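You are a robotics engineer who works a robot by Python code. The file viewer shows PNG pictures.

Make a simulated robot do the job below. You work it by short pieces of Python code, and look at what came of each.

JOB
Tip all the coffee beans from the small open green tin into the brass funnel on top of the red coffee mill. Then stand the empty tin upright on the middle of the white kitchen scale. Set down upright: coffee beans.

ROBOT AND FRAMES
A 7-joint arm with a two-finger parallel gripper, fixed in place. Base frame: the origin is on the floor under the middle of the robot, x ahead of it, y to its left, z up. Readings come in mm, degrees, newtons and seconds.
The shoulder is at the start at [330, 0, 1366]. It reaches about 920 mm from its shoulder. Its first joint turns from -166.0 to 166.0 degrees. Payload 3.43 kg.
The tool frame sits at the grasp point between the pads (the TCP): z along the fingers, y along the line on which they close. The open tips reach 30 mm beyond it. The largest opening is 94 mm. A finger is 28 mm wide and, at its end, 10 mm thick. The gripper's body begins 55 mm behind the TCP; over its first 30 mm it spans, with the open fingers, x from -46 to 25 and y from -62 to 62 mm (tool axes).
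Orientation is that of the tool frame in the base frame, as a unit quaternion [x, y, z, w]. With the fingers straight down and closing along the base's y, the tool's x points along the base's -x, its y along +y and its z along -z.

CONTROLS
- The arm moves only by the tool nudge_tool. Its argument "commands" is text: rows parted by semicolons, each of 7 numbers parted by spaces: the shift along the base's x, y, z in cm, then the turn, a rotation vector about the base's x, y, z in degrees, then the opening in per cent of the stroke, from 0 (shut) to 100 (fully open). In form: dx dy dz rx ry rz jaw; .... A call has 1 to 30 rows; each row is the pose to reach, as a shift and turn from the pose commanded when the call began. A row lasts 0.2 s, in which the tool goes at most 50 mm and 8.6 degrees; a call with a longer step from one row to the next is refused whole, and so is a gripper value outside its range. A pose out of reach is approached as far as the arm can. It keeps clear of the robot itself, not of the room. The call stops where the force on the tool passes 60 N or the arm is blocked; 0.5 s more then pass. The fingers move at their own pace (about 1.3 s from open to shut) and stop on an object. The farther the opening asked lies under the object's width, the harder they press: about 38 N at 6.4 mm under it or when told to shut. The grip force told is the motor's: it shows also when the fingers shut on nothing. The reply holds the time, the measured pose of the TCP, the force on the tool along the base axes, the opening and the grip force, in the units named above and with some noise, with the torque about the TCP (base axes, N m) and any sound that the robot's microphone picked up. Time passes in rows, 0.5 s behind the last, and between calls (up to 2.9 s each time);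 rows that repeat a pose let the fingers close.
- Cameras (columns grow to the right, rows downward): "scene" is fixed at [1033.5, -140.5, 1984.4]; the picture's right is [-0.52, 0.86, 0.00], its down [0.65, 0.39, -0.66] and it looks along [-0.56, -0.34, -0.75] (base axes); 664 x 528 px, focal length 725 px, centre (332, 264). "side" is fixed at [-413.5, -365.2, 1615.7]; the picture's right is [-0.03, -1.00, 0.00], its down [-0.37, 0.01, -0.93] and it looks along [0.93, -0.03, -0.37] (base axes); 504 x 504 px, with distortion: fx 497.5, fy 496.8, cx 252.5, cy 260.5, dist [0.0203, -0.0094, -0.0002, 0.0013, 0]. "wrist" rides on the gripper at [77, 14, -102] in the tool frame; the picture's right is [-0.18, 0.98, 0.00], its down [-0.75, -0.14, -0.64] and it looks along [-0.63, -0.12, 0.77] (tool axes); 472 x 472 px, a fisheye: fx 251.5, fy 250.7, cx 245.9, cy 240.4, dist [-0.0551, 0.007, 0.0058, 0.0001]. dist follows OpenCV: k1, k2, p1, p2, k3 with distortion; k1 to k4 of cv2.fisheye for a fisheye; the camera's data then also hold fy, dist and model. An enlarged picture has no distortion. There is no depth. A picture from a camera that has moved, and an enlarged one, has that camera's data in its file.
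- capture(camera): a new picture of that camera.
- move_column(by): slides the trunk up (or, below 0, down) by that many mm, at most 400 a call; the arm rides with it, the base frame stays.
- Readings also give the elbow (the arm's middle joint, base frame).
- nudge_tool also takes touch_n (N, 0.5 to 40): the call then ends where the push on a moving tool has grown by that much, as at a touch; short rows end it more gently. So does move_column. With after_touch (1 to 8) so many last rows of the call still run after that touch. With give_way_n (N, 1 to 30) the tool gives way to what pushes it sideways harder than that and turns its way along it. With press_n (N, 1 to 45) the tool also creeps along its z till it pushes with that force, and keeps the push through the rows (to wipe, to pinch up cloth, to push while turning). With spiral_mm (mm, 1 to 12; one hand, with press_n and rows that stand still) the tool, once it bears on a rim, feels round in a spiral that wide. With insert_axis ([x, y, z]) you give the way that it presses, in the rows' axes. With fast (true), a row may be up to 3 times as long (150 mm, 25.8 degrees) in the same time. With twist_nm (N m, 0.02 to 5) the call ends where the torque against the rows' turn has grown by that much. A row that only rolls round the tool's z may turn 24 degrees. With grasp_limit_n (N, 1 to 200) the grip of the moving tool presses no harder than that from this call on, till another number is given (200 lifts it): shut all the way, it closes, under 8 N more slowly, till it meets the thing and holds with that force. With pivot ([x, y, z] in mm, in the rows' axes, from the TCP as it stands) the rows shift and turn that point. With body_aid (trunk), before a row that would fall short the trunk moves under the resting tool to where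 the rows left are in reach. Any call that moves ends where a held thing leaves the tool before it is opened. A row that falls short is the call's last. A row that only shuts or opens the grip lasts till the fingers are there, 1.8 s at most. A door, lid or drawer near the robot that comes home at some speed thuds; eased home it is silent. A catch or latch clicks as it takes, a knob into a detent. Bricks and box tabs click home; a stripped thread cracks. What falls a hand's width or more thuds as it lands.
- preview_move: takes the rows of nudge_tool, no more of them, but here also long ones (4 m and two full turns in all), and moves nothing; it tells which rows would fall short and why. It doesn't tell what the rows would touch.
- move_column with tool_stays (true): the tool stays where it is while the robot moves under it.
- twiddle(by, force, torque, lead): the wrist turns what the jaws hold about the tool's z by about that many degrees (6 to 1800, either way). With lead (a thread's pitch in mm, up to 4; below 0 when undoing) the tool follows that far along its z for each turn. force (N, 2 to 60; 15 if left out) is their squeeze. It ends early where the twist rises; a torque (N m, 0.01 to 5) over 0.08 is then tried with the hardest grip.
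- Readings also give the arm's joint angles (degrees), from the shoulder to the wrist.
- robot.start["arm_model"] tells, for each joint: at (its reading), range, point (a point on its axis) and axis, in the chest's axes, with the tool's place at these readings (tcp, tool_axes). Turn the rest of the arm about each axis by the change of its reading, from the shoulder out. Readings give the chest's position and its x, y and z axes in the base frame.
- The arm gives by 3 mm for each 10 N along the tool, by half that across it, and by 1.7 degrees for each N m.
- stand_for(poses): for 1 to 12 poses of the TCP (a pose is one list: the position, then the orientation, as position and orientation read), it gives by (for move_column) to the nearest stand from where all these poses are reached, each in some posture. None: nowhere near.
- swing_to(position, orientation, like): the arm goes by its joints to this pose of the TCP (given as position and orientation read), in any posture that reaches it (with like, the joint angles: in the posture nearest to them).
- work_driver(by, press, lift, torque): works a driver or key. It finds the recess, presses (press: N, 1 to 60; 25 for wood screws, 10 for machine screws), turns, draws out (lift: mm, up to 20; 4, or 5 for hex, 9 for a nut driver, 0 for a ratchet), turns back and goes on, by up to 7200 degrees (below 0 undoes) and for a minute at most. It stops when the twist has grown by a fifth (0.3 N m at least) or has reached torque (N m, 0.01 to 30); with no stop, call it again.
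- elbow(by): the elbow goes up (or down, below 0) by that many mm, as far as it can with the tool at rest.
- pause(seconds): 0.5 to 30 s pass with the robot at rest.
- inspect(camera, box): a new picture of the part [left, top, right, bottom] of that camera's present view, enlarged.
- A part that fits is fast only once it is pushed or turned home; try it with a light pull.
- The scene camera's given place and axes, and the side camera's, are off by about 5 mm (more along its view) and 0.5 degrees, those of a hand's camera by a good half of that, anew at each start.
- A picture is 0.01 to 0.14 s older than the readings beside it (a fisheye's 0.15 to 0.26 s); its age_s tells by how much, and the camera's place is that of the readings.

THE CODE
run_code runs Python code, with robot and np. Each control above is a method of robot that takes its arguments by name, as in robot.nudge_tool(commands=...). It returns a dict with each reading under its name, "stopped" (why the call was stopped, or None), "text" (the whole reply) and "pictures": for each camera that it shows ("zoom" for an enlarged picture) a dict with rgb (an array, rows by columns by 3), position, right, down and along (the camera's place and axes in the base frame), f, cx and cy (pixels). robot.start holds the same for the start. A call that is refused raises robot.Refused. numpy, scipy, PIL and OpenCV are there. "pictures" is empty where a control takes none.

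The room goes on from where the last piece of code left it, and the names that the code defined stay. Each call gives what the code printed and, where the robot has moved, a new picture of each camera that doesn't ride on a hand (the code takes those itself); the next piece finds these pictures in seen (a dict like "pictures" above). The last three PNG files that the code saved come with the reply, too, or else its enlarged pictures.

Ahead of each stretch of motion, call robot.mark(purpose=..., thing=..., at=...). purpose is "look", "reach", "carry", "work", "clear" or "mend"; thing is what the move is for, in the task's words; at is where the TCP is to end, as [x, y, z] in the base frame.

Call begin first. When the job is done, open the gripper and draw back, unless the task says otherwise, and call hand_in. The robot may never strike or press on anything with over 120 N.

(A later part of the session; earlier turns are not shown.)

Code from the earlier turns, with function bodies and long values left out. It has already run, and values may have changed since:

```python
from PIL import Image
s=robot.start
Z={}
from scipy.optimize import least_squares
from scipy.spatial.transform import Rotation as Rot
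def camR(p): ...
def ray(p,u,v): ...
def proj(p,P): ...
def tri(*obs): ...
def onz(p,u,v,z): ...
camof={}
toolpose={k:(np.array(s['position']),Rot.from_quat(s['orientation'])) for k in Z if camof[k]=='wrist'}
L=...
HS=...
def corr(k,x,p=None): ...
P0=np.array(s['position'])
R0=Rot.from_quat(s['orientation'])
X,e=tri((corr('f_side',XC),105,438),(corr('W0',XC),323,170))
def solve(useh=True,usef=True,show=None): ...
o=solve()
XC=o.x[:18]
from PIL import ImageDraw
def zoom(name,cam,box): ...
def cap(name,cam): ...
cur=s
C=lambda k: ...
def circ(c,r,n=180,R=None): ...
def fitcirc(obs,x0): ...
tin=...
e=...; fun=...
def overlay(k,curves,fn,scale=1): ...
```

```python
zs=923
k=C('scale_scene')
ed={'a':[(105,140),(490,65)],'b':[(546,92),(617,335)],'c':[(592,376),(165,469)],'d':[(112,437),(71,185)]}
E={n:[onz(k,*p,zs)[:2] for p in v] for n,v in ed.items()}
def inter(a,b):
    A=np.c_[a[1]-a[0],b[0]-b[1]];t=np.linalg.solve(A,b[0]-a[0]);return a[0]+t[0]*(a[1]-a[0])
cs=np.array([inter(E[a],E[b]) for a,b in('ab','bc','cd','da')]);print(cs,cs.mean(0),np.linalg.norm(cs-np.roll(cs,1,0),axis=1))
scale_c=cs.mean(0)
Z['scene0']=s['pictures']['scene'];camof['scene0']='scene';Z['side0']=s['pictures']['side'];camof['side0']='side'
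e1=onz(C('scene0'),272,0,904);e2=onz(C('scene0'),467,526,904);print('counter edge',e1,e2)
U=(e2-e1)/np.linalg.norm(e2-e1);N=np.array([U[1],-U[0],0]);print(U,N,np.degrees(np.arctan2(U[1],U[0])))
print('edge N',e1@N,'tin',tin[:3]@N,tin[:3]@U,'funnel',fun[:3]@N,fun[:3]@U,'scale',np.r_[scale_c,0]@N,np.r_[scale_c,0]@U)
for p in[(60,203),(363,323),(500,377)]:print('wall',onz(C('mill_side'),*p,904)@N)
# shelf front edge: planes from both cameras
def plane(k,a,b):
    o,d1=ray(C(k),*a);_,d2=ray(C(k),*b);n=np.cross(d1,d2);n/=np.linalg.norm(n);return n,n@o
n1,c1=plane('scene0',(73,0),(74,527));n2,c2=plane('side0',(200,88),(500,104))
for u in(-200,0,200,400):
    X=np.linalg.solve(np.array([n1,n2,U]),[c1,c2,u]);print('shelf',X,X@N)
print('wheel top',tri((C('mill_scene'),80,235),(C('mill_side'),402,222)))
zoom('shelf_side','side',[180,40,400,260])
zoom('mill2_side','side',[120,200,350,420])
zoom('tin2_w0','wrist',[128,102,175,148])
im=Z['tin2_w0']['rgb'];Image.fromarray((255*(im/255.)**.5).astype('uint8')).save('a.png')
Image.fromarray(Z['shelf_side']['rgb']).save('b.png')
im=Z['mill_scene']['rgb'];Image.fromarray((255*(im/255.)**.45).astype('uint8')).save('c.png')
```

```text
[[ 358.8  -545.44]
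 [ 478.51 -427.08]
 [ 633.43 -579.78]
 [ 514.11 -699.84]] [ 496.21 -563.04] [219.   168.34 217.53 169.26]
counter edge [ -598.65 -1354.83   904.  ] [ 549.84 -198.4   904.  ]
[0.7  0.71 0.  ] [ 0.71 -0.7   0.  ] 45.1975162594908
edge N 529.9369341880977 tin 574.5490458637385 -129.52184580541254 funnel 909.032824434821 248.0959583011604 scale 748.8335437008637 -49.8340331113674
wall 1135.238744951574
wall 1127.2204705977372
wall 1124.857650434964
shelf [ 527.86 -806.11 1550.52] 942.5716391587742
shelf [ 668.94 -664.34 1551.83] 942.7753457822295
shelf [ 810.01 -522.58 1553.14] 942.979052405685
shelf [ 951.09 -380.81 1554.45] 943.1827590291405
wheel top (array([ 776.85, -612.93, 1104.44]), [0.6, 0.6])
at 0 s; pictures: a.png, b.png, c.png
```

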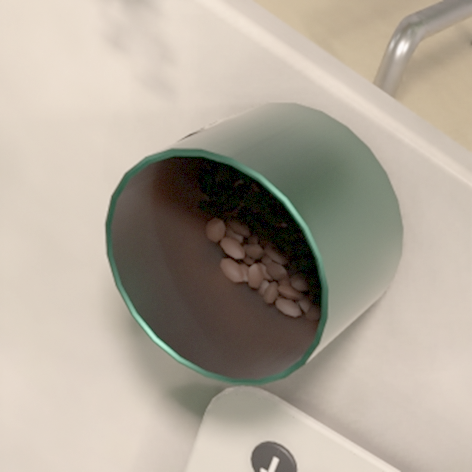

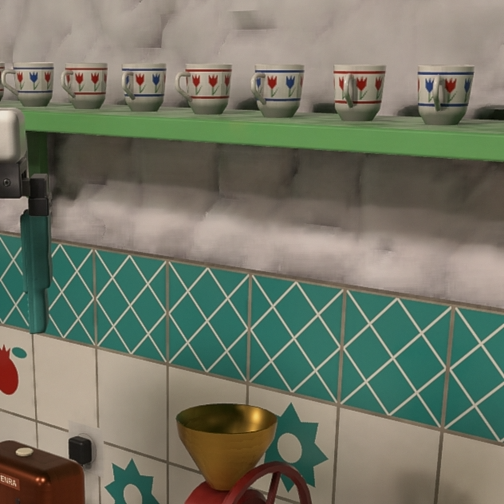

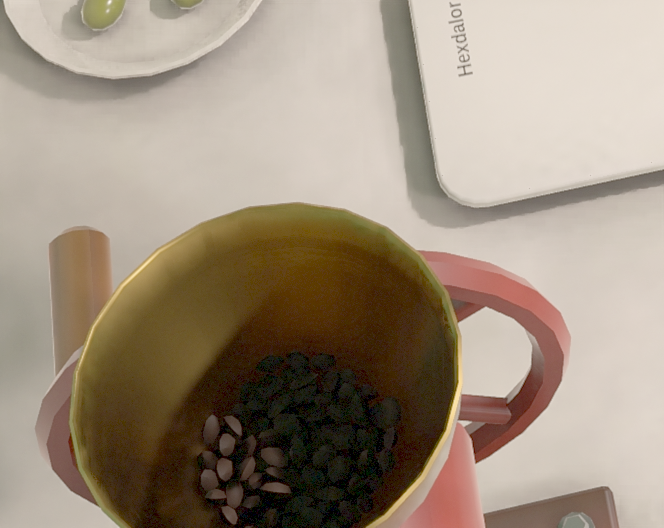

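```python
AM=s['arm_model'];q0=np.array(AM['at']);QR=np.array(AM['range'])
def fk(q,chest=None):
    chest=np.array(cur['chest position']) if chest is None else chest
    R=np.eye(3);t=np.zeros(3);pts=[]
    for i in range(7):
        p=np.array(AM['point'][i]);a=np.array(AM['axis'][i]);a=a/np.linalg.norm(a)
        pts.append(R@p+t+chest)
        Ri=Rot.from_rotvec(a*np.radians(q[i]-q0[i])).as_matrix()
        t=t+R@(p-Ri@p);R=R@Ri
    return R@np.array(AM['tcp'])+t+chest,Rot.from_matrix(R@np.array(AM['tool_axes']).T),np.array(pts)
def ik(P,R,qs,w=.02,chest=None):
    def res(q):
        p,r,_=fk(q,chest);return np.r_[p-P,np.degrees((r*R.inv()).as_rotvec())*5,(q-qs)*w]
    o=least_squares(res,np.clip(qs,QR[:,0]+.1,QR[:,1]-.1),bounds=(QR[:,0],QR[:,1]));return o.x,np.linalg.norm(o.fun[:6])
def ori(az,tilt,up=1):
    a=np.radians(az);t=np.radians(tilt)
    z=np.array([np.cos(a)*np.cos(t),np.sin(a)*np.cos(t),-np.sin(t)])
    x=np.array([np.cos(a)*np.sin(t),np.sin(a)*np.sin(t),np.cos(t)])*up
    return Rot.from_matrix(np.c_[x,np.cross(z,x),z])
def rows(poses,Pb,Rb):
    out=[]
    for P,R,j in poses:
        out.append(' '.join('%.3f'%v for v in np.r_[(P-Pb)/10,np.degrees((R*Rb.inv()).as_rotvec()),j]))
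    return '; '.join(out)
from scipy.spatial.transform import Slerp
def lin(Pa,Ra,Pb,Rb,n,j):
    sl=Slerp([0,1],Rot.concatenate([Ra,Rb]));return[(Pa+(Pb-Pa)*t,sl(t),j) for t in np.arange(1,n+1)/n]
G=np.r_[tin[:2],955]
for up,tilt in((1,15),(-1,35)):
  for az in(-45,-70,-90):
    Rg=ori(az,tilt,up);q=q0.copy();ps=lin(P0,R0,G,Rg,20,100)
    for P,R,j in ps:q,e=ik(P,R,q)
    print(up,az,q,round(e,1),fk(q)[2][3])
    print(robot.preview_move(commands=rows(ps,P0,R0))['text'])
zoom('h_scene','scene',[500,0,664,140])
zoom('r_side','side',[0,0,280,280])
```

```text
1 -45 [  68.73   72.6   142.78   99.99  160.92  113.9  -155.15] 0.0 [ 434.69 -329.06 1226.82]
would fall short: row 4, 5, 6, 7, 8, 9, 10, 11, 12, 13, 14, 15, 16, 17, 18, 19, 20 (row 4: joint 4 at its end (1 is at the shoulder); short by 19.0 mm and 5.0 degrees; another posture of the arm reaches the last pose; with body_aid the robot looks for a place from which the rows are in reach)
1 -70 [  70.22   80.99  147.    107.88  164.    103.32 -150.84] 70.9 [ 433.77 -346.33 1277.09]
would fall short: row 4, 5, 6, 7, 8, 9, 10, 11, 12, 13, 14, 15, 16, 17, 18, 19, 20 (row 4: joint 4 at its end (1 is at the shoulder); short by 10.0 mm and 2.0 degrees; another posture of the arm reaches the last pose; with body_aid the robot looks for a place from which the rows are in reach)
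1 -90 [-50.41  10.51 147.   108.15 164.    23.62   7.33] 70.5 [369.91  15.95 995.83]
would fall short: row 5, 6, 7, 8, 9, 10, 11, 12, 13, 14, 15, 16, 17, 18, 19, 20 (row 5: joint 4 at its end (1 is at the shoulder); short by 29.0 mm and 6.0 degrees; another posture of the arm reaches the last pose; with body_aid the robot looks for a place from which the rows are in reach)
-1 -45 [ 71.59  88.33 147.   110.83 142.54  91.16  16.61] 0.0 [ 428.13 -356.69 1324.01]
would fall short: row 8, 9, 10, 11, 12, 13, 14, 15, 16, 17, 18, 19, 20 (row 8: the arm would meet the robot's body; short by 30.0 mm and 4.0 degrees; another posture of the arm reaches the last pose; with body_aid the robot looks for a place from which the rows are in reach)
-1 -70 [ 61.99  87.42 147.   114.84 164.    83.52  34.31] 26.1 [ 486.03 -334.81 1318.15]
would fall short: row 6, 7, 8, 9, 10, 11, 12, 13, 14, 15, 16, 17, 18, 19, 20 (row 6: the arm would meet the robot's body; short by 21.0 mm and 3.0 degrees; another posture of the arm reaches the last pose; with body_aid the robot looks for a place from which the rows are in reach)
-1 -90 [ 60.93  93.69 147.   116.36 164.    68.35  47.24] 81.7 [ 493.65 -334.57 1358.76]
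would fall short: row 5, 6, 7, 8, 9, 10, 11, 12, 13, 14, 15, 16, 17, 18, 19, 20 (row 5: joint 4 at its end (1 is at the shoulder); short by 10.0 mm and 2.0 degrees; another posture of the arm reaches the last pose; with body_aid the robot looks for a place from which the rows are in reach)
at 0 s; pictures: scene, side, 026_zoom.png, 027_zoom.png
```

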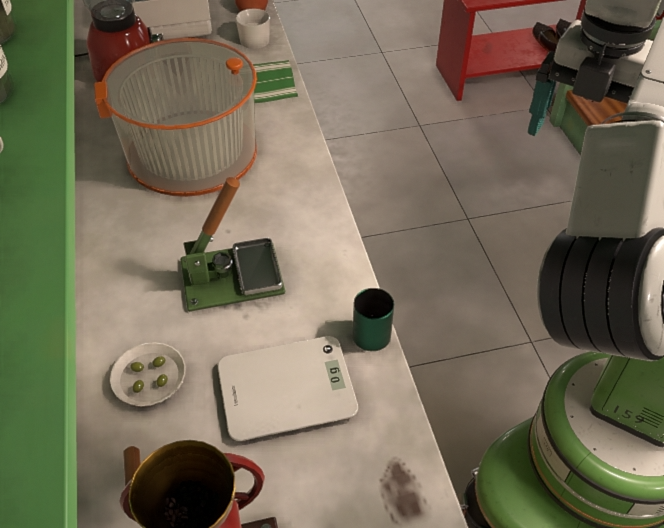

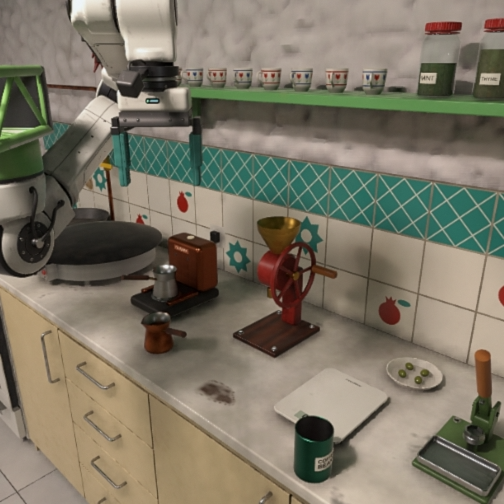

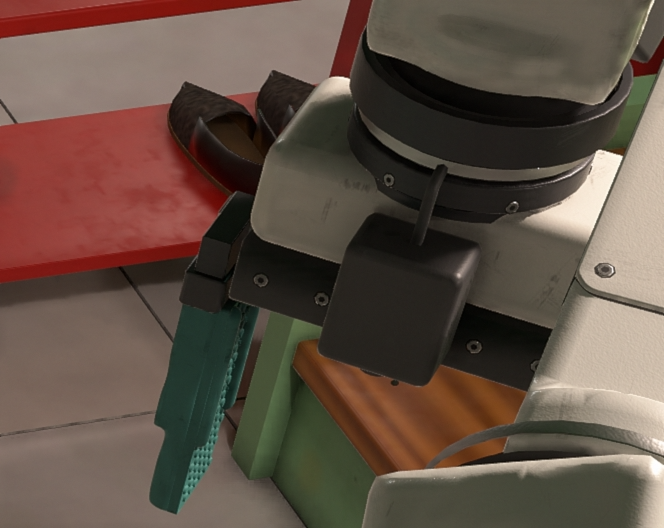

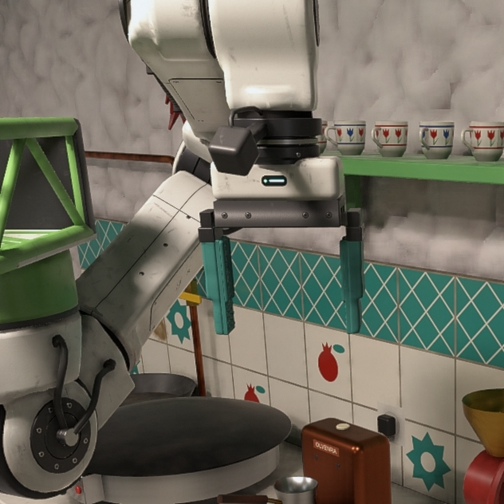

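```python
def bez(ps,t):
    ps=[np.array(p,float) for p in ps]
    while len(ps)>1:ps=[a+(b-a)*t for a,b in zip(ps,ps[1:])]
    return ps[0]
UP=np.array([0,0,1.])
def approach(az,tilt,ts,back=60,upz=55,bulge=(330,-470,1400)):
    Rg=ori(az,tilt);h=np.array([np.cos(np.radians(az)),np.sin(np.radians(az)),0])
    Pp=G-h*back+UP*upz
    w0=P0-R0.apply([0,0,205]);w1=Pp-Rg.apply([0,0,205]);sl=Slerp([0,1],Rot.concatenate([R0,Rg]))
    out=[]
    for t in ts:
        R=sl(t);out.append((bez([w0,bulge,w1],t)+R.apply([0,0,205]),R,100))
    return out
for az in(-75,-90,-105):
  for sgn in(1,-1):
    tilt=15
    ps=approach(az,tilt,np.arange(1,11)/10);Rg=ori(az,tilt)
    ps.append((G,Rg,100));ps.append((G+UP*100,Rg,100))
    Rp=ori(-45,tilt);Pp=fun[:3]+sgn*U*85+UP*65
    ps+=lin(G+UP*100,Rg,Pp,Rp,4,100)
    for a in(35,70,105,140):ps.append((Pp-sgn*U*a*.4,Rot.from_rotvec(N*np.radians(sgn*a))*Rp,100))
    q=q0.copy();print('az',az,'sgn',sgn)
    for i,(P,R,j) in enumerate(ps):
        q,e=ik(P,R,q)
        if sgn==1 and az==-90 or i in(10,15,19):print(i+1,P.round(),q.round(),round(e,1),fk(q)[2][3].round())
    r=robot.preview_move(commands=rows(ps,P0,R0));print(r['text'])
print(r.keys())
```

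```text
az -75 sgn 1
11 [ 316. -497.  955.] [  70.   83.  147.  109.  164.  101. -149.] 88.9 [ 434. -349. 1288.]
16 [ 880. -404. 1300.] [-10.  61.  73. 108. 164.  57. -47.] 9.8 [ 662.   25. 1197.]
20 [ 840. -444. 1300.] [ 21. 123. 147. 108. 164.  82. -11.] 86.3 [ 629. -139. 1541.]
would fall short: row 7, 8, 9, 10, 11, 12, 13, 14, 15, 16, 17, 18, 19, 20 (row 7: joint 5 at its end (1 is at the shoulder); short by 22.0 mm and 6.0 degrees; another posture of the arm reaches the last pose; with body_aid the robot looks for a place from which the rows are in reach)
az -75 sgn -1
11 [ 316. -497.  955.] [  70.   83.  147.  109.  164.  101. -149.] 88.9 [ 434. -349. 1288.]
16 [ 760. -525. 1300.] [   9.  115.  122.  109.  164.   58. -122.] 17.8 [ 667.  -87. 1502.]
20 [ 799. -485. 1300.] [  79.   37.  -40.  109.  161.   44. -104.] 0.0 [ 401. -238. 1088.]
would fall short: row 7, 8, 9, 10, 11, 12, 13, 14, 15, 16, 17, 18, 19, 20 (row 7: joint 5 at its end (1 is at the shoulder); short by 22.0 mm and 6.0 degrees; another posture of the arm reaches the last pose; with body_aid the robot looks for a place from which the rows are in reach)
az -90 sgn 1
1 [ 298. -311. 1426.] [ 26. 111.  45. 134.  48.  96.  -1.] 0.0 [ 622. -171. 1524.]
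2 [ 284. -366. 1373.] [ 28. 105.  57. 138.  66.  87.  -8.] 0.0 [ 627. -192. 1485.]
3 [ 274. -412. 1324.] [ 29.  99.  68. 141.  86.  81. -17.] 0.0 [ 631. -209. 1437.]
4 [ 268. -450. 1276.] [ 31.  90.  79. 142. 107.  77. -26.] 0.0 [ 631. -220. 1377.]
5 [ 266. -477. 1231.] [ 31.  81.  88. 141. 128.  76. -33.] 0.0 [ 626. -219. 1307.]
6 [ 268. -494. 1187.] [ 29.  70.  97. 139. 149.  74. -38.] 0.0 [ 615. -201. 1233.]
7 [ 275. -499. 1144.] [ 25.  52.  99. 136. 164.  74. -33.] 10.8 [ 576. -155. 1133.]
8 [ 286. -491. 1101.] [ 41.   2.  54. 134. 164.  72.  18.] 48.5 [337. -45. 996.]
9 [ 300. -471. 1056.] [-16. -63.  65. 133. 164.  72.  88.] 16.9 [  28. -121. 1186.]
10 [ 316. -437. 1010.] [-14. -63.  53. 133. 150.  67.  89.] 0.0 [  25. -106. 1181.]
11 [ 316. -497.  955.] [-21. -59.  57. 117. 148.  60.  94.] 0.0 [  55. -138. 1157.]
12 [ 316. -497. 1055.] [-20. -66.  66. 129. 163.  65.  85.] 0.0 [  29. -144. 1202.]
13 [ 457. -474. 1116.] [-34. -60.  74. 136. 164.  74.  75.] 16.6 [  90. -207. 1172.]
14 [ 598. -450. 1178.] [-58. -25. 106. 134. 164.  73.  33.] 31.3 [ 273. -159. 1035.]
15 [ 739. -427. 1239.] [-108.  -27.  147.  125.  164.   76.   21.] 35.3 [ 409. -181. 1050.]
16 [ 880. -404. 1300.] [-122.  -44.  147.  107.  164.   74.   29.] 55.9 [ 496. -226. 1121.]
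17 [ 870. -414. 1300.] [-120.  -40.  147.  108.  164.   65.   63.] 88.6 [ 481. -217. 1103.]
18 [ 860. -424. 1300.] [-89. -66. 100. 108. 164.  45. 146.] 76.8 [ 360. -342. 1222.]
19 [ 850. -434. 1300.] [-88. -61. 106. 107. 164.  39. 172.] 46.7 [ 352. -329. 1193.]
20 [ 840. -444. 1300.] [-105.  -35.  140.  106.  164.   31.  172.] 51.3 [ 416. -220. 1078.]
would fall short: row 7, 8, 9, 10, 11, 12, 13, 14, 15, 16, 17, 18, 19, 20 (row 7: joint 5 at its end (1 is at the shoulder); short by 9.0 mm and 2.0 degrees; another posture of the arm reaches the last pose; with body_aid the robot looks for a place from which the rows are in reach)
az -90 sgn -1
11 [ 316. -497.  955.] [-21. -59.  57. 117. 148.  60.  94.] 0.0 [  55. -138. 1157.]
16 [ 760. -525. 1300.] [-79. -66.  99. 108. 164.  52.  74.] 117.2 [ 301. -341. 1221.]
20 [ 799. -485. 1300.] [-90. -50. 118. 110. 157.  53. -83.] 0.0 [ 363. -297. 1144.]
would fall short: row 7, 8, 9, 10, 11, 12, 13, 14, 15, 16, 17, 18, 19, 20 (row 7: joint 5 at its end (1 is at the shoulder); short by 9.0 mm and 2.0 degrees; another posture of the arm reaches the last pose; with body_aid the robot looks for a place from which the rows are in reach)
az -105 sgn 1
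11 [ 316. -497.  955.] [-46.  14. 147. 111. 164.  25.   8.] 10.2 [386.  29. 999.]
16 [ 880. -404. 1300.] [-122.  -44.  147.  107.  164.   74.   29.] 55.9 [ 496. -226. 1121.]
20 [ 840. -444. 1300.] [-105.  -35.  140.  106.  164.   31.  172.] 51.3 [ 416. -220. 1078.]
would fall short: row 10, 11, 12, 13, 15, 16, 17, 18, 19, 20 (row 10: joint 3, 5 at its end (1 is at the shoulder); short by 58.0 mm and 10.0 degrees; another posture of the arm reaches the last pose; with body_aid the robot looks for a place from which the rows are in reach)
az -105 sgn -1
11 [ 316. -497.  955.] [-46.  14. 147. 111. 164.  25.   8.] 10.2 [386.  29. 999.]
16 [ 760. -525. 1300.] [-108.  -40.  147.  109.  164.   65.   26.] 111.7 [ 429. -242. 1101.]
20 [ 799. -485. 1300.] [-90. -50. 118. 110. 157.  53. -83.] 0.0 [ 363. -297. 1144.]
would fall short: row 10, 11, 12, 13, 14, 15, 16, 17, 18, 19 (row 10: joint 3, 5 at its end (1 is at the shoulder); short by 58.0 mm and 10.0 degrees; another posture of the arm reaches the last pose; with body_aid the robot looks for a place from which the rows are in reach)
dict_keys(['stopped', 'text', 'would fall short', 'pictures'])
at 0 s; pictures: scene, side
```

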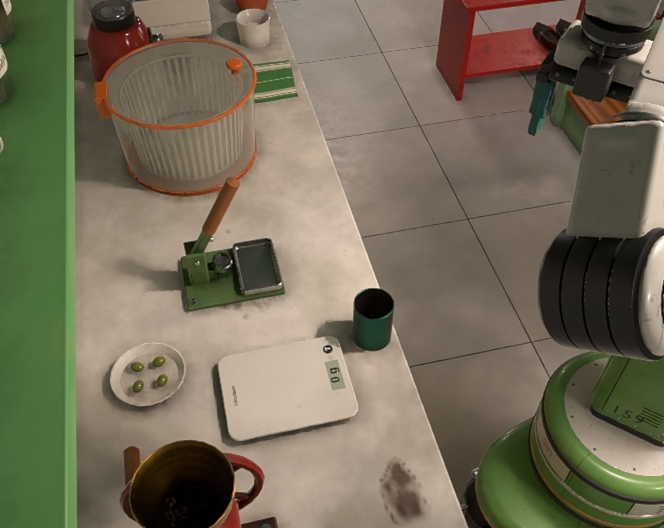

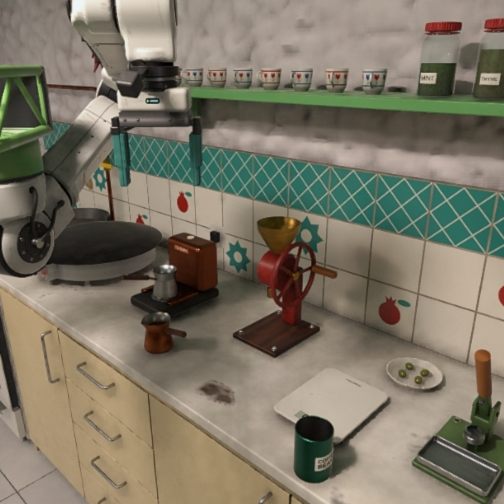

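```python
for az in(-75,-90,-105):
    tilt=15;Rg=ori(az,tilt);h=np.array([np.cos(np.radians(az)),np.sin(np.radians(az)),0])
    Pp=G-h*70+UP*90
    qg,e=ik(Pp,Rg,np.array([30,55,85,125,0,-70,140.]))
    print('az',az,Pp,qg.round(),e,fk(qg)[2][3].round())
    for t in np.linspace(0,1,11):
        q=q0+(qg-q0)*t;P,R,pts=fk(q);d=(Pp-P0)/np.linalg.norm(Pp-P0);v=P-P0
        print('  ',P.round(),R.apply([0,0,1]),'dev',round(np.linalg.norm(v-d*(v@d))),'elb',pts[3].round(),'wr',pts[5].round())
    ps=[(G,Rg,100),(G+UP*100,Rg,100)];sgn=-1
    Rp=ori(-45,tilt);Pq=fun[:3]+sgn*U*85+UP*65
    ps+=lin(G+UP*100,Rg,Pq,Rp,4,100)
    for a in(35,70,105,140):ps.append((Pq-sgn*U*a*.4,Rot.from_rotvec(N*np.radians(sgn*a))*Rp,100))
    q=qg.copy()
    for P,R,j in ps:
        q,e=ik(P,R,q);print('     ',P.round(),q.round(),round(e,1),fk(q)[2][3].round())
    ap=[fk(q0+(qg-q0)*t)[:2]+(100,) for t in np.arange(1,16)/15]
    print(robot.preview_move(commands=rows(ap+ps,P0,R0))['text'])
```

```text
az -75 [ 298.28 -429.15 1045.  ] [ 14.  43. 119. 137.  34. -86. 110.] 0.010429859004708194 [ 554.  -90. 1082.]
   [ 313. -250. 1483.] [-0.  0. -1.] dev 1 elb [ 613. -147. 1561.] wr [ 314. -250. 1688.]
   [ 272. -276. 1449.] [-0.38  0.12 -0.92] dev 42 elb [ 635. -155. 1515.] wr [ 351. -299. 1637.]
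   [ 237. -308. 1432.] [-0.71  0.14 -0.69] dev 83 elb [ 652. -160. 1466.] wr [ 382. -338. 1574.]
   [ 215. -350. 1425.] [-0.92  0.07 -0.39] dev 119 elb [ 663. -161. 1415.] wr [ 404. -364. 1504.]
   [ 211. -399. 1415.] [-0.99 -0.1  -0.07] dev 150 elb [ 668. -159. 1362.] wr [ 415. -377. 1429.]
   [ 224. -448. 1392.] [-0.92 -0.34  0.18] dev 172 elb [ 665. -153. 1309.] wr [ 413. -379. 1354.]
   [ 248. -490. 1349.] [-0.74 -0.59  0.32] dev 181 elb [ 656. -145. 1257.] wr [ 400. -368. 1283.]
   [ 275. -514. 1286.] [-0.48 -0.81  0.33] dev 172 elb [ 640. -134. 1208.] wr [ 374. -347. 1219.]
   [ 296. -514. 1207.] [-0.21 -0.96  0.2 ] dev 140 elb [ 617. -121. 1161.] wr [ 339. -318. 1165.]
   [ 305. -485. 1122.] [ 0.04 -1.   -0.01] dev 81 elb [ 589. -106. 1119.] wr [ 295. -280. 1124.]
   [ 298. -429. 1045.] [ 0.25 -0.93 -0.26] dev 0 elb [ 554.  -90. 1082.] wr [ 247. -238. 1098.]
      [ 316. -497.  955.] [ 19.  40. 115. 115.  36. -71. 100.] 0.0 [ 535. -107. 1074.]
      [ 316. -497. 1055.] [ 21.  45. 105. 128.  26. -80. 111.] 0.0 [ 554. -125. 1095.]
      [ 427. -504. 1116.] [ 13.  52.  97. 131.  13. -80. 114.] 0.0 [ 606.  -99. 1136.]
      [ 538. -511. 1178.] [  7.  60.  86. 128.   1. -78. 116.] 0.0 [ 645.  -77. 1182.]
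      [ 649. -518. 1239.] [  5.  67.  76. 119. -10. -74. 119.] 0.0 [ 672.  -63. 1231.]
      [ 760. -525. 1300.] [  5.  74.  69. 103. -17. -69. 123.] 0.0 [ 688.  -65. 1280.]
      [ 770. -515. 1300.] [  3.  62.  58. 103. -21. -58. 108.] 0.0 [ 665.  -47. 1209.]
      [ 780. -505. 1300.] [  4.  50.  48. 102. -26. -46.  93.] 0.0 [ 629.  -46. 1147.]
      [ 790. -495. 1300.] [  8.  40.  37. 100. -30. -36.  75.] 0.0 [ 585.  -60. 1101.]
      [ 799. -485. 1300.] [ 19.  32.  23.  99. -29. -28.  52.] 0.0 [ 541.  -85. 1071.]
would fall short: row 12, 15, 16, 17, 18, 19, 20, 21, 22, 23, 24 (row 12: joint 5 at its end (1 is at the shoulder); short by 15.0 mm and 4.0 degrees; another posture of the arm reaches the last pose; with body_aid the robot looks for a place from which the rows are in reach)
az -90 [ 316.4  -426.77 1045.  ] [  2.  49. 121. 138.  23. -62. 114.] 0.011573422142670825 [ 599.  -40. 1111.]
   [ 313. -250. 1483.] [-0.  0. -1.] dev 1 elb [ 613. -147. 1561.] wr [ 314. -250. 1688.]
   [ 285. -271. 1444.] [-0.34  0.13 -0.93] dev 30 elb [ 637. -148. 1519.] wr [ 354. -298. 1635.]
   [ 259. -297. 1420.] [-0.64  0.18 -0.75] dev 59 elb [ 657. -145. 1474.] wr [ 390. -334. 1573.]
   [ 242. -331. 1403.] [-0.86  0.12 -0.49] dev 86 elb [ 671. -139. 1427.] wr [ 420. -356. 1503.]
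   [ 239. -372. 1386.] [-0.98 -0.04 -0.21] dev 108 elb [ 680. -129. 1379.] wr [ 439. -365. 1429.]
   [ 249. -414. 1361.] [-0.97 -0.26  0.03] dev 126 elb [ 683. -117. 1330.] wr [ 448. -362. 1356.]
   [ 270. -452. 1321.] [-0.85 -0.5   0.17] dev 135 elb [ 679. -102. 1281.] wr [ 443. -348. 1285.]
   [ 294. -476. 1265.] [-0.65 -0.73  0.21] dev 130 elb [ 668.  -87. 1234.] wr [ 426. -326. 1222.]
   [ 313. -482. 1195.] [-0.42 -0.9   0.13] dev 108 elb [ 651.  -71. 1190.] wr [ 398. -298. 1168.]
   [ 322. -466. 1119.] [-0.19 -0.98 -0.04] dev 64 elb [ 628.  -55. 1148.] wr [ 361. -264. 1126.]
   [ 316. -427. 1045.] [ 0.   -0.97 -0.26] dev 0 elb [ 599.  -40. 1111.] wr [ 316. -229. 1098.]
      [ 316. -497.  955.] [ 10.  43. 117. 116.  31. -50. 107.] 0.0 [ 560.  -72. 1082.]
      [ 316. -497. 1055.] [ 13.  50. 108. 128.  16. -60. 115.] 0.0 [ 590.  -98. 1117.]
      [ 427. -504. 1116.] [  7.  57.  99. 131.   6. -65. 116.] 0.0 [ 630.  -74. 1157.]
      [ 538. -511. 1178.] [  4.  64.  88. 128.  -4. -67. 116.] 0.0 [ 661.  -57. 1203.]
      [ 649. -518. 1239.] [  3.  71.  79. 118. -13. -68. 117.] 0.0 [ 681.  -52. 1250.]
      [ 760. -525. 1300.] [  4.  77.  72. 103. -18. -68. 120.] 0.0 [ 692.  -62. 1298.]
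      [ 770. -515. 1300.] [  2.  65.  61. 103. -22. -57. 105.] 0.0 [ 672.  -42. 1223.]
      [ 780. -505. 1300.] [  2.  52.  51. 102. -26. -46.  90.] 0.0 [ 636.  -40. 1156.]
      [ 790. -495. 1300.] [  7.  41.  40. 101. -29. -35.  72.] 0.0 [ 592.  -54. 1106.]
      [ 799. -485. 1300.] [ 17.  33.  25. 100. -28. -27.  50.] 0.0 [ 545.  -81. 1073.]
would fall short: row 18, 19, 20, 21, 22, 23, 24 (row 18: joint 2, 5 at its end (1 is at the shoulder); short by 96.0 mm and 9.0 degrees; another posture of the arm reaches the last pose; with body_aid the robot looks for a place from which the rows are in reach)
az -105 [ 334.51 -429.15 1045.  ] [ -5.  55. 118. 133.   7. -36. 124.] 0.010540046214005222 [ 628.   -5. 1141.]
   [ 313. -250. 1483.] [-0.  0. -1.] dev 1 elb [ 613. -147. 1561.] wr [ 314. -250. 1688.]
   [ 294. -265. 1445.] [-0.3   0.16 -0.94] dev 22 elb [ 637. -143. 1522.] wr [ 356. -297. 1638.]
   [ 276. -284. 1420.] [-0.58  0.23 -0.78] dev 42 elb [ 658. -136. 1482.] wr [ 396. -331. 1579.]
   [ 265. -312. 1401.] [-0.81  0.2  -0.54] dev 60 elb [ 674. -125. 1439.] wr [ 432. -352. 1513.]
   [ 263. -346. 1384.] [-0.96  0.07 -0.29] dev 77 elb [ 685. -111. 1394.] wr [ 459. -361. 1443.]
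   [ 273. -385. 1359.] [-0.99 -0.14 -0.06] dev 92 elb [ 691.  -95. 1350.] wr [ 476. -357. 1371.]
   [ 292. -422. 1321.] [-0.92 -0.38  0.09] dev 103 elb [ 690.  -77. 1305.] wr [ 481. -344. 1302.]
   [ 315. -449. 1268.] [-0.78 -0.61  0.15] dev 104 elb [ 683.  -58. 1261.] wr [ 474. -324. 1237.]
   [ 333. -462. 1200.] [-0.59 -0.8   0.09] dev 89 elb [ 671.  -39. 1218.] wr [ 454. -298. 1180.]
   [ 342. -456. 1123.] [-0.4  -0.91 -0.05] dev 55 elb [ 652.  -22. 1178.] wr [ 424. -268. 1133.]
   [ 335. -429. 1045.] [-0.25 -0.93 -0.26] dev 0 elb [ 628.   -5. 1141.] wr [ 386. -238. 1098.]
      [ 316. -497.  955.] [  4.  45. 115. 112.  15. -26. 122.] 0.0 [ 576.  -51. 1091.]
      [ 316. -497. 1055.] [  9.  54. 107. 124.   2. -38. 124.] 0.0 [ 616.  -78. 1139.]
      [ 427. -504. 1116.] [  2.  59.  99. 128.  -4. -48. 123.] 0.0 [ 644.  -48. 1170.]
      [ 538. -511. 1178.] [ -0.  64.  89. 126. -10. -56. 121.] 0.0 [ 666.  -36. 1207.]
      [ 649. -518. 1239.] [  1.  71.  79. 118. -16. -63. 120.] 0.0 [ 682.  -41. 1249.]
      [ 760. -525. 1300.] [  4.  77.  71. 103. -18. -68. 120.] 0.0 [ 691.  -62. 1296.]
      [ 770. -515. 1300.] [  2.  64.  61. 103. -22. -57. 105.] 0.0 [ 672.  -42. 1222.]
      [ 780. -505. 1300.] [  2.  52.  51. 102. -26. -46.  90.] 0.0 [ 635.  -40. 1155.]
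      [ 790. -495. 1300.] [  7.  41.  40. 101. -29. -35.  73.] 0.0 [ 591.  -55. 1105.]
      [ 799. -485. 1300.] [ 17.  33.  25. 100. -28. -27.  50.] 0.0 [ 545.  -82. 1072.]
would fall short: row 18, 19, 20, 21, 22, 23, 24 (row 18: joint 5 at its end (1 is at the shoulder); short by 27.0 mm and 3.0 degrees; another posture of the arm reaches the last pose; with body_aid the robot looks for a place from which the rows are in reach)
at 0 s; pictures: scene, side
```

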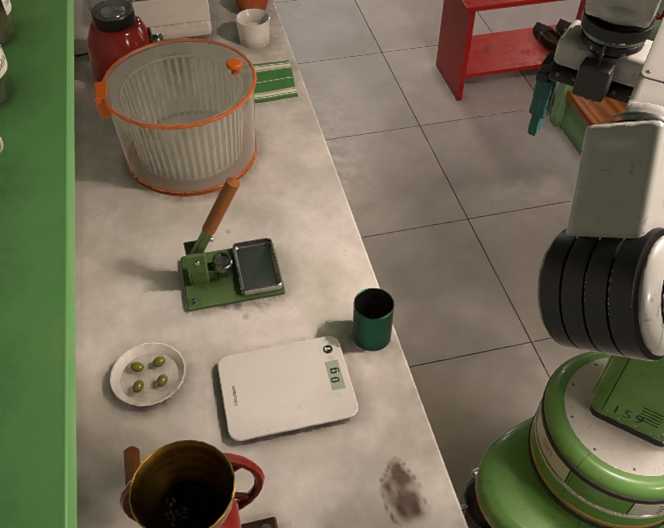

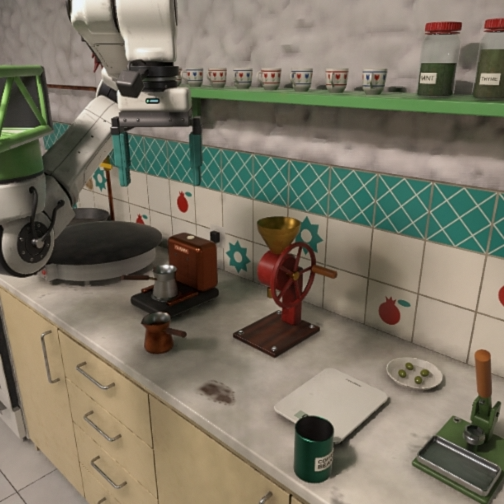

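```python
AZ=-90;TILT=18
Rg=ori(AZ,TILT);h=np.array([0,-1.,0]);G=np.r_[tin[:2],950]
Pp=G-h*65+UP*85
qg,e=ik(Pp,Rg,np.array([10,45,105,130,10,-60,120.]));print(qg,e,fk(qg)[2][3])
for t in np.linspace(0,1,11):
    q=q0+(qg-q0)*t;P,R,pts=fk(q);print(P.round(),R.apply([0,0,1]),pts[3].round())
robot.mark(purpose='reach',thing='green tin of coffee beans',at=[float(v) for v in G])
cur=robot.swing_to(position=[float(v) for v in Pp],orientation=[float(v) for v in Rg.as_quat()],like=[float(v) for v in qg])
print(cur['text'])
cap('W1','wrist')
overlay('W1',[circ(tin[:3],tin[3]),circ(np.r_[tin[:2],904],tin[3])],'a.png',2)
```

```text
[  1.24  47.62 119.39 136.18  18.66 -60.98 117.6 ] 0.0036082139637490314 [ 591.55  -37.68 1102.67]
[ 313. -250. 1483.] [-0.  0. -1.] [ 613. -147. 1561.]
[ 285. -270. 1445.] [-0.34  0.14 -0.93] [ 637. -148. 1518.]
[ 259. -296. 1423.] [-0.65  0.19 -0.74] [ 657. -145. 1472.]
[ 244. -330. 1409.] [-0.88  0.13 -0.47] [ 672. -138. 1424.]
[ 242. -372. 1394.] [-0.98 -0.03 -0.18] [ 681. -128. 1374.]
[ 255. -417. 1368.] [-0.96 -0.26  0.06] [ 683. -115. 1324.]
[ 277. -456. 1327.] [-0.83 -0.52  0.2 ] [ 678. -100. 1275.]
[ 302. -483. 1267.] [-0.63 -0.75  0.22] [ 666.  -84. 1227.]
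[ 321. -489. 1193.] [-0.39 -0.91  0.12] [ 647.  -68. 1182.]
[ 327. -472. 1112.] [-0.17 -0.98 -0.07] [ 622.  -52. 1140.]
[ 316. -432. 1035.] [-0.   -0.95 -0.31] [ 592.  -38. 1103.]
time_s: 5.1
position: [316.5, -431.3, 1036.0]
orientation: [-0.571, 0.572, -0.418, -0.416]
wrist_force: [-0.1, -0.4, -1.4]
wrist_torque: [0.02, 0.01, -0.01]
gripper_width: 93.9
grasp_force: 0.0
joint angles: [0.7, 47.6, 119.6, 136.3, 18.8, -60.7, 117.9]
elbow: [596.2, -35.5, 1102.5]
trunk travel left (down, up): [-561.0, 49.0]
chest position: [329.4, 0.6, 1365.8]
chest axes: [[1.0, 0.0, -0.0002], [0.0, 1.0, 0.0], [0.0002, 0.0, 1.0]]
at 5 s; pictures: scene, side, a.png
```

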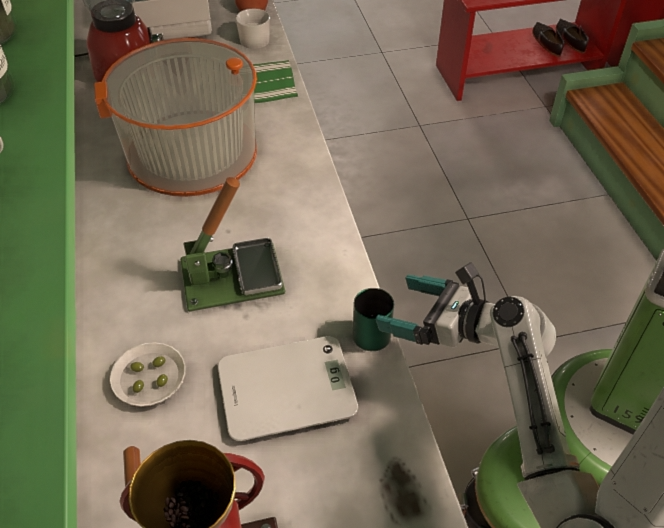

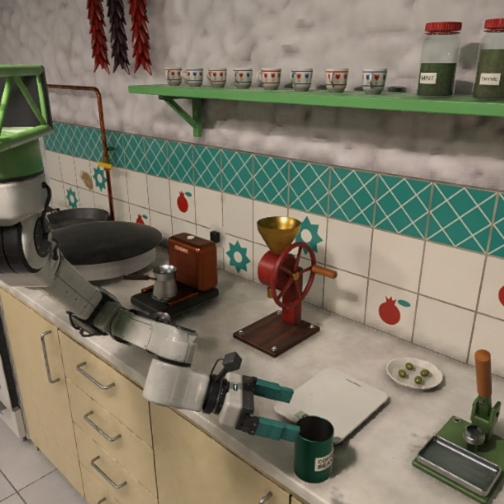

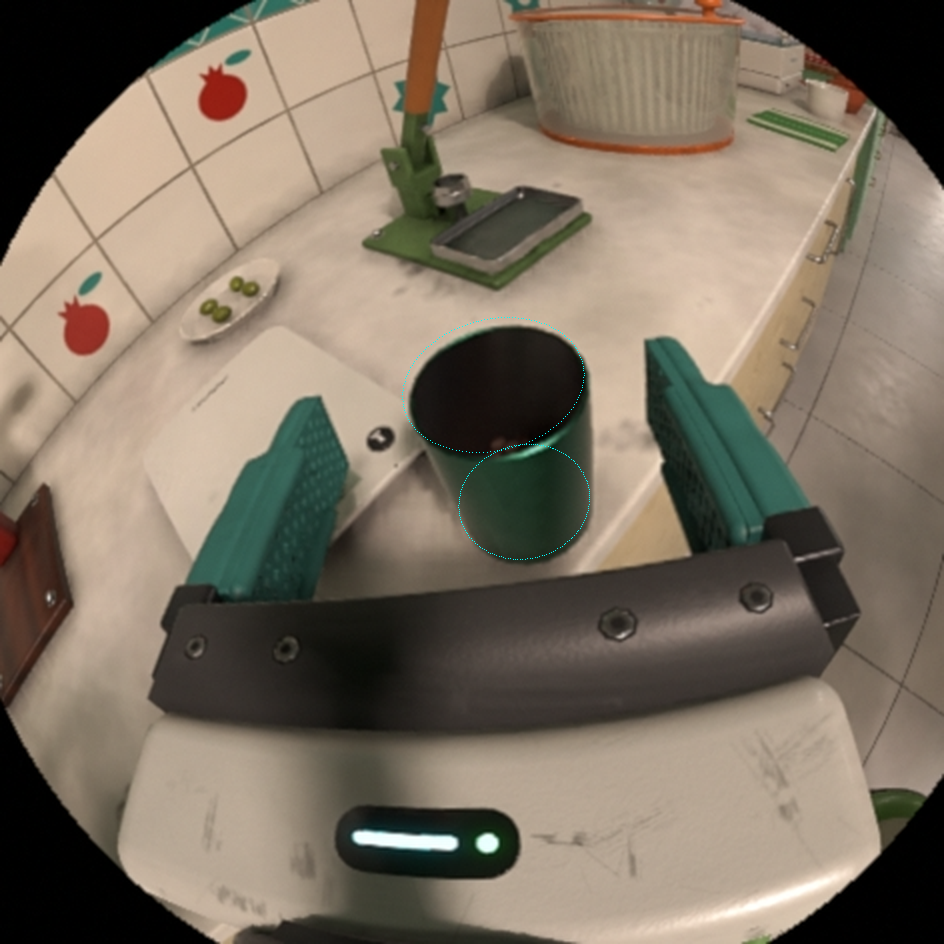

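```python
P1=np.array(cur['position']);R1=Rot.from_quat(cur['orientation'])
zoom('tin_w1','wrist',[170,145,320,295])
zoom('h1_side','side',[190,340,345,495])
zoom('h1_scene','scene',[345,245,505,370])
```

```text
at 5 s; pictures: 043_zoom.png, 044_zoom.png, 045_zoom.png
```

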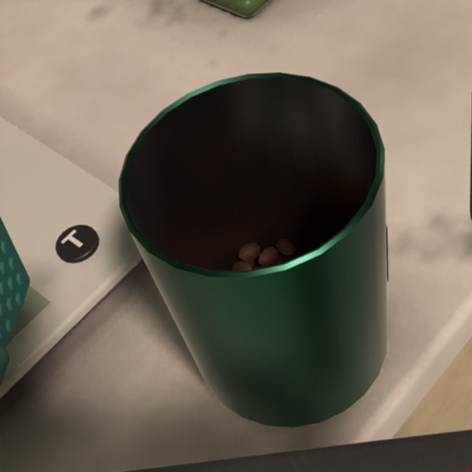

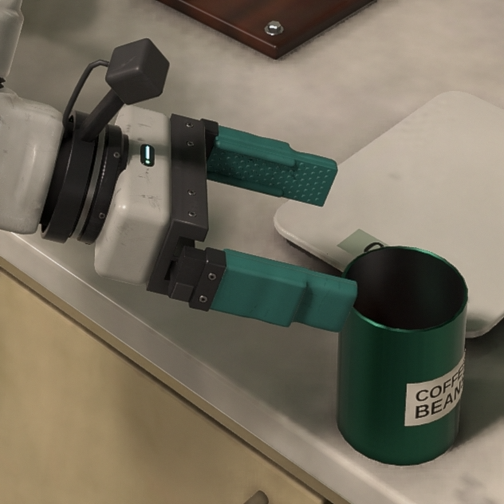

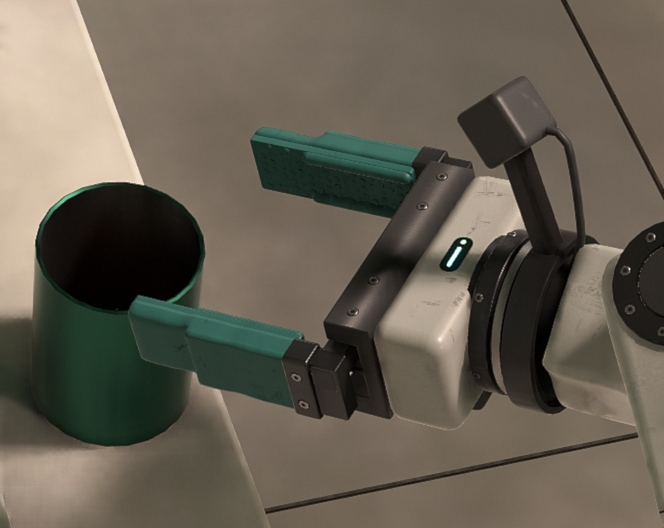

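```python
L['tare'].append(('tin_w1',76,241))
L['oA'].append(('W1',118.2,141.8));L['oB'].append(('W1',125.2,144));L['oC'].append(('W1',110.8,156.6));L['oD'].append(('W1',104.2,153.2))
L['pscrew'].append(('W1',188.8,115.5));L['ms1'].append(('W1',25.2,298.5))
L['ms1'].append(('h1_side',274,27))
L.pop('tintop',None)
HS1={(-1,0):[('h1_side',189.5,125),('h1_scene',353.5,312)],(-1,1):[('h1_side',190,144),('h1_scene',374,280.5)],(1,1):[('h1_side',191,193),('h1_scene',423,206.5)],(1,0):[('h1_side',191.5,215),('h1_scene',442,176.5)]}
RIM={'tin_scene':[(229,210),(425,208),(327,133),(327,286),(258,155),(397,156),(257,263),(397,263)],'tin_side':[(125,240),(267,253),(195,201),(197,294)],'tin_w0':[(167,155),(200,121),(265,190),(232,225)],
'tin_w1':[(119,190),(141,133),(199,88),(275,72),(337,88),(378,127),(385,160),(368,208),(325,252),(252,277),(180,268),(136,238)]}
FUN={'mill_scene':[(298,202),(463,362),(70,420),(88,335),(172,238),(402,238),(452,298),(440,452),(372,524),(115,522)],'mill_side':[(168,67),(299,69),(234,48.5),(234,88.5)]}
def cres(c,pts,x):
    q=proj(c,circ(x[:3],x[3],240));r=[]
    for p in pts:
        i=min(np.argmin(np.linalg.norm(q-p,axis=1)),238);t=q[i+1]-q[i];t/=np.linalg.norm(t);d=p-q[i];r.append(t[0]*d[1]-t[1]*d[0])
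    return np.array(r)
def solve2():
    names=list(L)
    X0=np.concatenate([tri(*[(C(k),u,v) for k,u,v in L[n]])[0] for n in names])
    def res(x):
        r=[];CC={k:corr(k,x) for k in Z if k in camof}
        for j,n in enumerate(names):
            P=x[30+3*j:33+3*j]
            for k,u,v in L[n]: r+=list((proj(CC[k],P)[0]-[u,v])/(0.7 if k[0]=='W' else 1.2))
        hh=x[18:22]
        for H,Pt,Rt in((HS,P0,R0),(HS1,P1,R1)):
          for (sg,i),obs in H.items():
            for k,u,v in obs:
                P=Pt+Rt.apply([hh[3]*(-1 if k=='f_scene' else 1),sg*hh[i],hh[2]])
                r+=list((proj(CC[k],P)[0]-[u,v])/(1.5 if k=='W0' else 2.5))
        for k,pts in RIM.items():r+=list(cres(CC[k],pts,x[22:26])/1.5)
        for k,pts in FUN.items():r+=list(cres(CC[k],pts,x[26:30])/1.5)
        zs=[x[32+3*names.index(n)] for n in('d1','d2','d3','d4','hex')];r+=list((zs-np.mean(zs))/0.3)
        zs=[x[32+3*names.index(n)] for n in('ms1','ms2','ms3')];r+=list((zs-np.mean(zs))/0.3)
        r+=list(x[0:3]/5)+list(x[3:6]/.4)+list(x[6:9]/5)+list(x[9:12]/.4)+list(x[12:15]/2.7)+list(x[15:18]/.25)
        return np.array(r)
    o=least_squares(res,np.r_[XC,39.4,21.6,-66,24,tin,fun,X0])
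    sd=np.sqrt(np.diag(np.linalg.inv(o.jac.T@o.jac)))
    print('cost',o.cost,len(o.fun));print(o.x[:18].reshape(3,6),o.x[18:22]);print('tin',o.x[22:26],sd[22:26],'fun',o.x[26:30],sd[26:30])
    for j,n in enumerate(names):print(n,o.x[30+3*j:33+3*j],sd[30+3*j:33+3*j])
    return o,names
o,names=solve2();XC=o.x[:18];tin=o.x[22:26];fun=o.x[26:30];zs=o.x[32+3*names.index('hex')]
k=C('scale_scene');E={n:[onz(k,*p,zs)[:2] for p in v] for n,v in ed.items()}
cs=np.array([inter(E[a],E[b]) for a,b in('ab','bc','cd','da')]);scale_c=cs.mean(0);print('scale',scale_c,zs)
for z in range(896,910,2):print(z,[cres(C(k),[p],np.r_[tin[:2],z,tin[3]]) for k,p in(('tin_scene',(316,438)),('tin_side',(185,444)),('tin_w1',(290,427)))])
# bean level
o_,d_=ray(C('tin_w1'),268,255)
for t in range(150,260,2):
    X=o_+d_*t
    if np.linalg.norm(X[:2]-tin[:2])>30 and X[2]<980:print('beans',X);break
for n,a,b in(('cam top',(147,38),(526,76)),('cam corner',(138,75),(458,118))):
    X,e=tri((C('h1_side'),*a),(C('h1_scene'),*b));print(n,R1.inv().apply(X-P1),e)
X,e=tri((C('h1_side'),137,71),(C('h1_scene'),507,122));print('cam centre',R1.inv().apply(X-P1),e)
print('wheel hub',tri((C('mill_side'),285,224),(C('mill_w0'),150,345)))
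```

```text
cost 32.599297615619086 206
[[-3.44 -6.56 -0.66 -0.28  0.75  0.41]
 [-2.07 -0.42  4.05  0.08  0.06  0.1 ]
 [-1.7   3.18  4.97  0.02 -0.1   0.25]] [ 39.43  21.59 -64.85  25.39]
tin [ 314.27 -496.48  997.14   35.6 ] [0.3  0.95 1.18 0.16] fun [ 818.2  -465.3  1232.51   57.3 ] [1.47 1.02 1.51 0.22]
oA [ 598.29 -808.99  917.01] [1.23 1.49 1.5 ]
oB [ 569.47 -783.27  917.73] [1.17 1.44 1.48]
oC [ 596.84 -754.08  916.95] [1.17 1.4  1.5 ]
oD [ 626.83 -780.62  917.33] [1.24 1.44 1.52]
pscrew [ 429.45 -817.52  917.26] [1.06 1.52 1.45]
phandle [ 315.78 -781.53 1147.09] [1.05 1.26 1.14]
ms1 [ 714.14 -452.14  920.65] [1.03 0.9  1.62]
ms2 [ 801.41 -364.2   920.64] [1.68 1.18 1.67]
ms3 [ 829.88 -566.96  920.63] [1.75 1.37 1.67]
mcorner [ 692.59 -450.91  914.31] [0.99 0.96 1.76]
tare [ 394.09 -542.2   922.7 ] [0.55 1.09 1.43]
d1 [ 420.15 -532.94  920.99] [0.74 1.1  1.37]
d2 [ 403.03 -516.08  920.96] [0.73 1.09 1.37]
d3 [ 445.04 -474.34  920.93] [0.68 0.97 1.36]
d4 [ 462.18 -490.29  920.97] [0.69 0.98 1.36]
hex [ 556.69 -627.09  920.89] [0.87 1.15 1.36]
scale [ 493.88 -563.15] 920.8857542414182
896 [array([-11.87]), array([-9.31]), array([-5.64])]
898 [array([-8.82]), array([-6.32]), array([-3.55])]
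900 [array([-5.76]), array([-3.33]), array([-1.43])]
902 [array([-2.69]), array([-0.33]), array([0.7])]
904 [array([0.41]), array([2.68]), array([2.9])]
906 [array([3.5]), array([5.69]), array([5.13])]
908 [array([6.59]), array([8.7]), array([7.38])]
cam top [ 106.61   20.42 -118.14] [3.7, 3.7]
cam corner [  84.36   11.02 -103.91] [8.4, 8.4]
cam centre [  85.14   15.67 -113.18] [0.1, 0.1]
wheel hub (array([ 772.56, -510.22, 1102.81]), [0.3, 0.3])
at 5 s; pictures: none, as the robot has not moved
```

```python
def ease(t):return t*t*(3-2*t)
Pc,Rc=Pp.copy(),Rg
def go(ps,**kw):
    global Pc,Rc,cur
    cur=robot.nudge_tool(commands=rows(ps,Pc,Rc),**kw)
    if cur['stopped'] is None:Pc,Rc=ps[-1][0].copy(),ps[-1][1]
    else:Pc,Rc=np.array(cur['position']),Rot.from_quat(cur['orientation'])
    print(cur['text']);print('err',np.array(cur['position'])-ps[-1][0],np.degrees((Rot.from_quat(cur['orientation'])*ps[-1][1].inv()).as_rotvec()))
    return cur
G=np.r_[tin[:2],948]-h*3
robot.mark(purpose='reach',thing='green tin of coffee beans',at=[float(v) for v in G])
ps=[(bez([Pc,G-h*35+UP*20,G],ease(t)),Rg,100) for t in np.arange(1,9)/8]
ps+=[(G,Rg,0)]
pv=robot.preview_move(commands=rows(ps,Pc,Rc));print(pv['text'])
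if 'row' not in str(pv['would fall short']):
    go(ps,grasp_limit_n=22)
    cap('W2','wrist');overlay('W2',[circ(tin[:3],tin[3])],'a.png',2)
    zoom('g_side','side',[215,375,345,504]);overlay('g_side',[circ(tin[:3],tin[3])],'b.png')
    zoom('g_scene','scene',[335,265,465,375]);overlay('g_scene',[circ(tin[:3],tin[3])],'c.png')
```

```text
every row is in reach
Traceback (most recent call last):
  File "code17", line 16, in <module>
    if 'row' not in str(pv['would fall short']):
                        ~~^^^^^^^^^^^^^^^^^^^^
KeyError: 'would fall short'
at 5 s; pictures: scene, side
```

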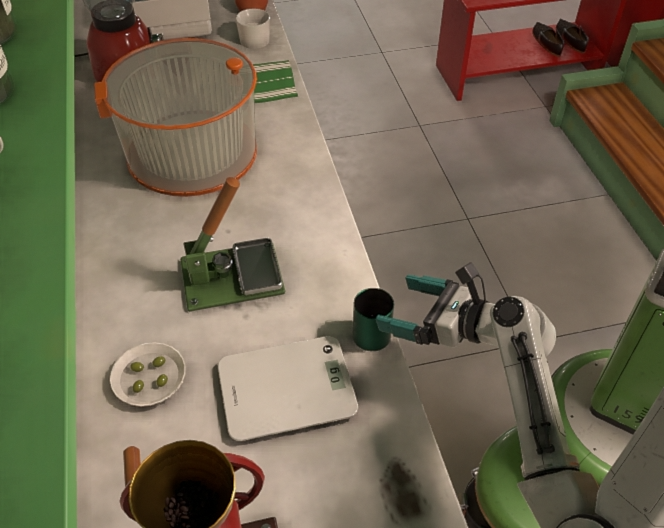

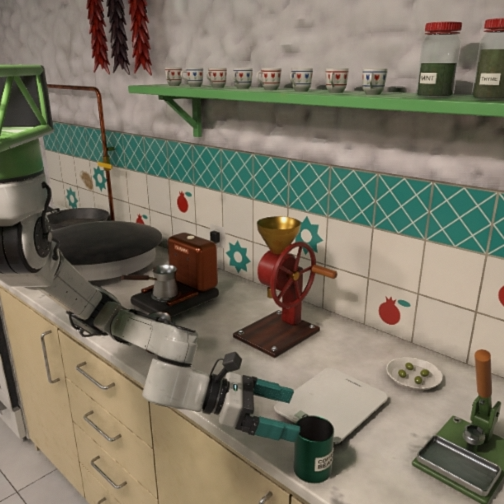

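```python
go(ps,grasp_limit_n=22)
cap('W2','wrist');overlay('W2',[circ(tin[:3],tin[3])],'a.png',2)
zoom('g_side','side',[215,375,345,504]);overlay('g_side',[circ(tin[:3],tin[3])],'b.png')
zoom('g_scene','scene',[335,265,465,375]);overlay('g_scene',[circ(tin[:3],tin[3])],'c.png')
```

```text
time_s: 8.9
position: [313.4, -493.0, 947.1]
orientation: [-0.57, 0.572, -0.417, -0.417]
wrist_force: [0.0, 0.1, -0.2]
wrist_torque: [0.03, 0.0, -0.02]
gripper_width: 73.3
grasp_force: 22.5
joint angles: [7.6, 40.8, 116.6, 116.1, 26.0, -48.5, 112.6]
elbow: [552.7, -64.9, 1074.0]
joints allow a turn about the tool's z of: [130.0, -350.0]
trunk travel left (down, up): [-561.0, 49.0]
chest position: [330.3, -0.5, 1364.8]
chest axes: [[1.0, 0.0, -0.0001], [0.0, 1.0, 0.0], [0.0001, 0.0, 1.0]]
err [-0.87  0.48 -0.9 ] [-0.28 -0.1  -0.13]
at 9 s; pictures: scene, side, a.png, b.png, c.png
```

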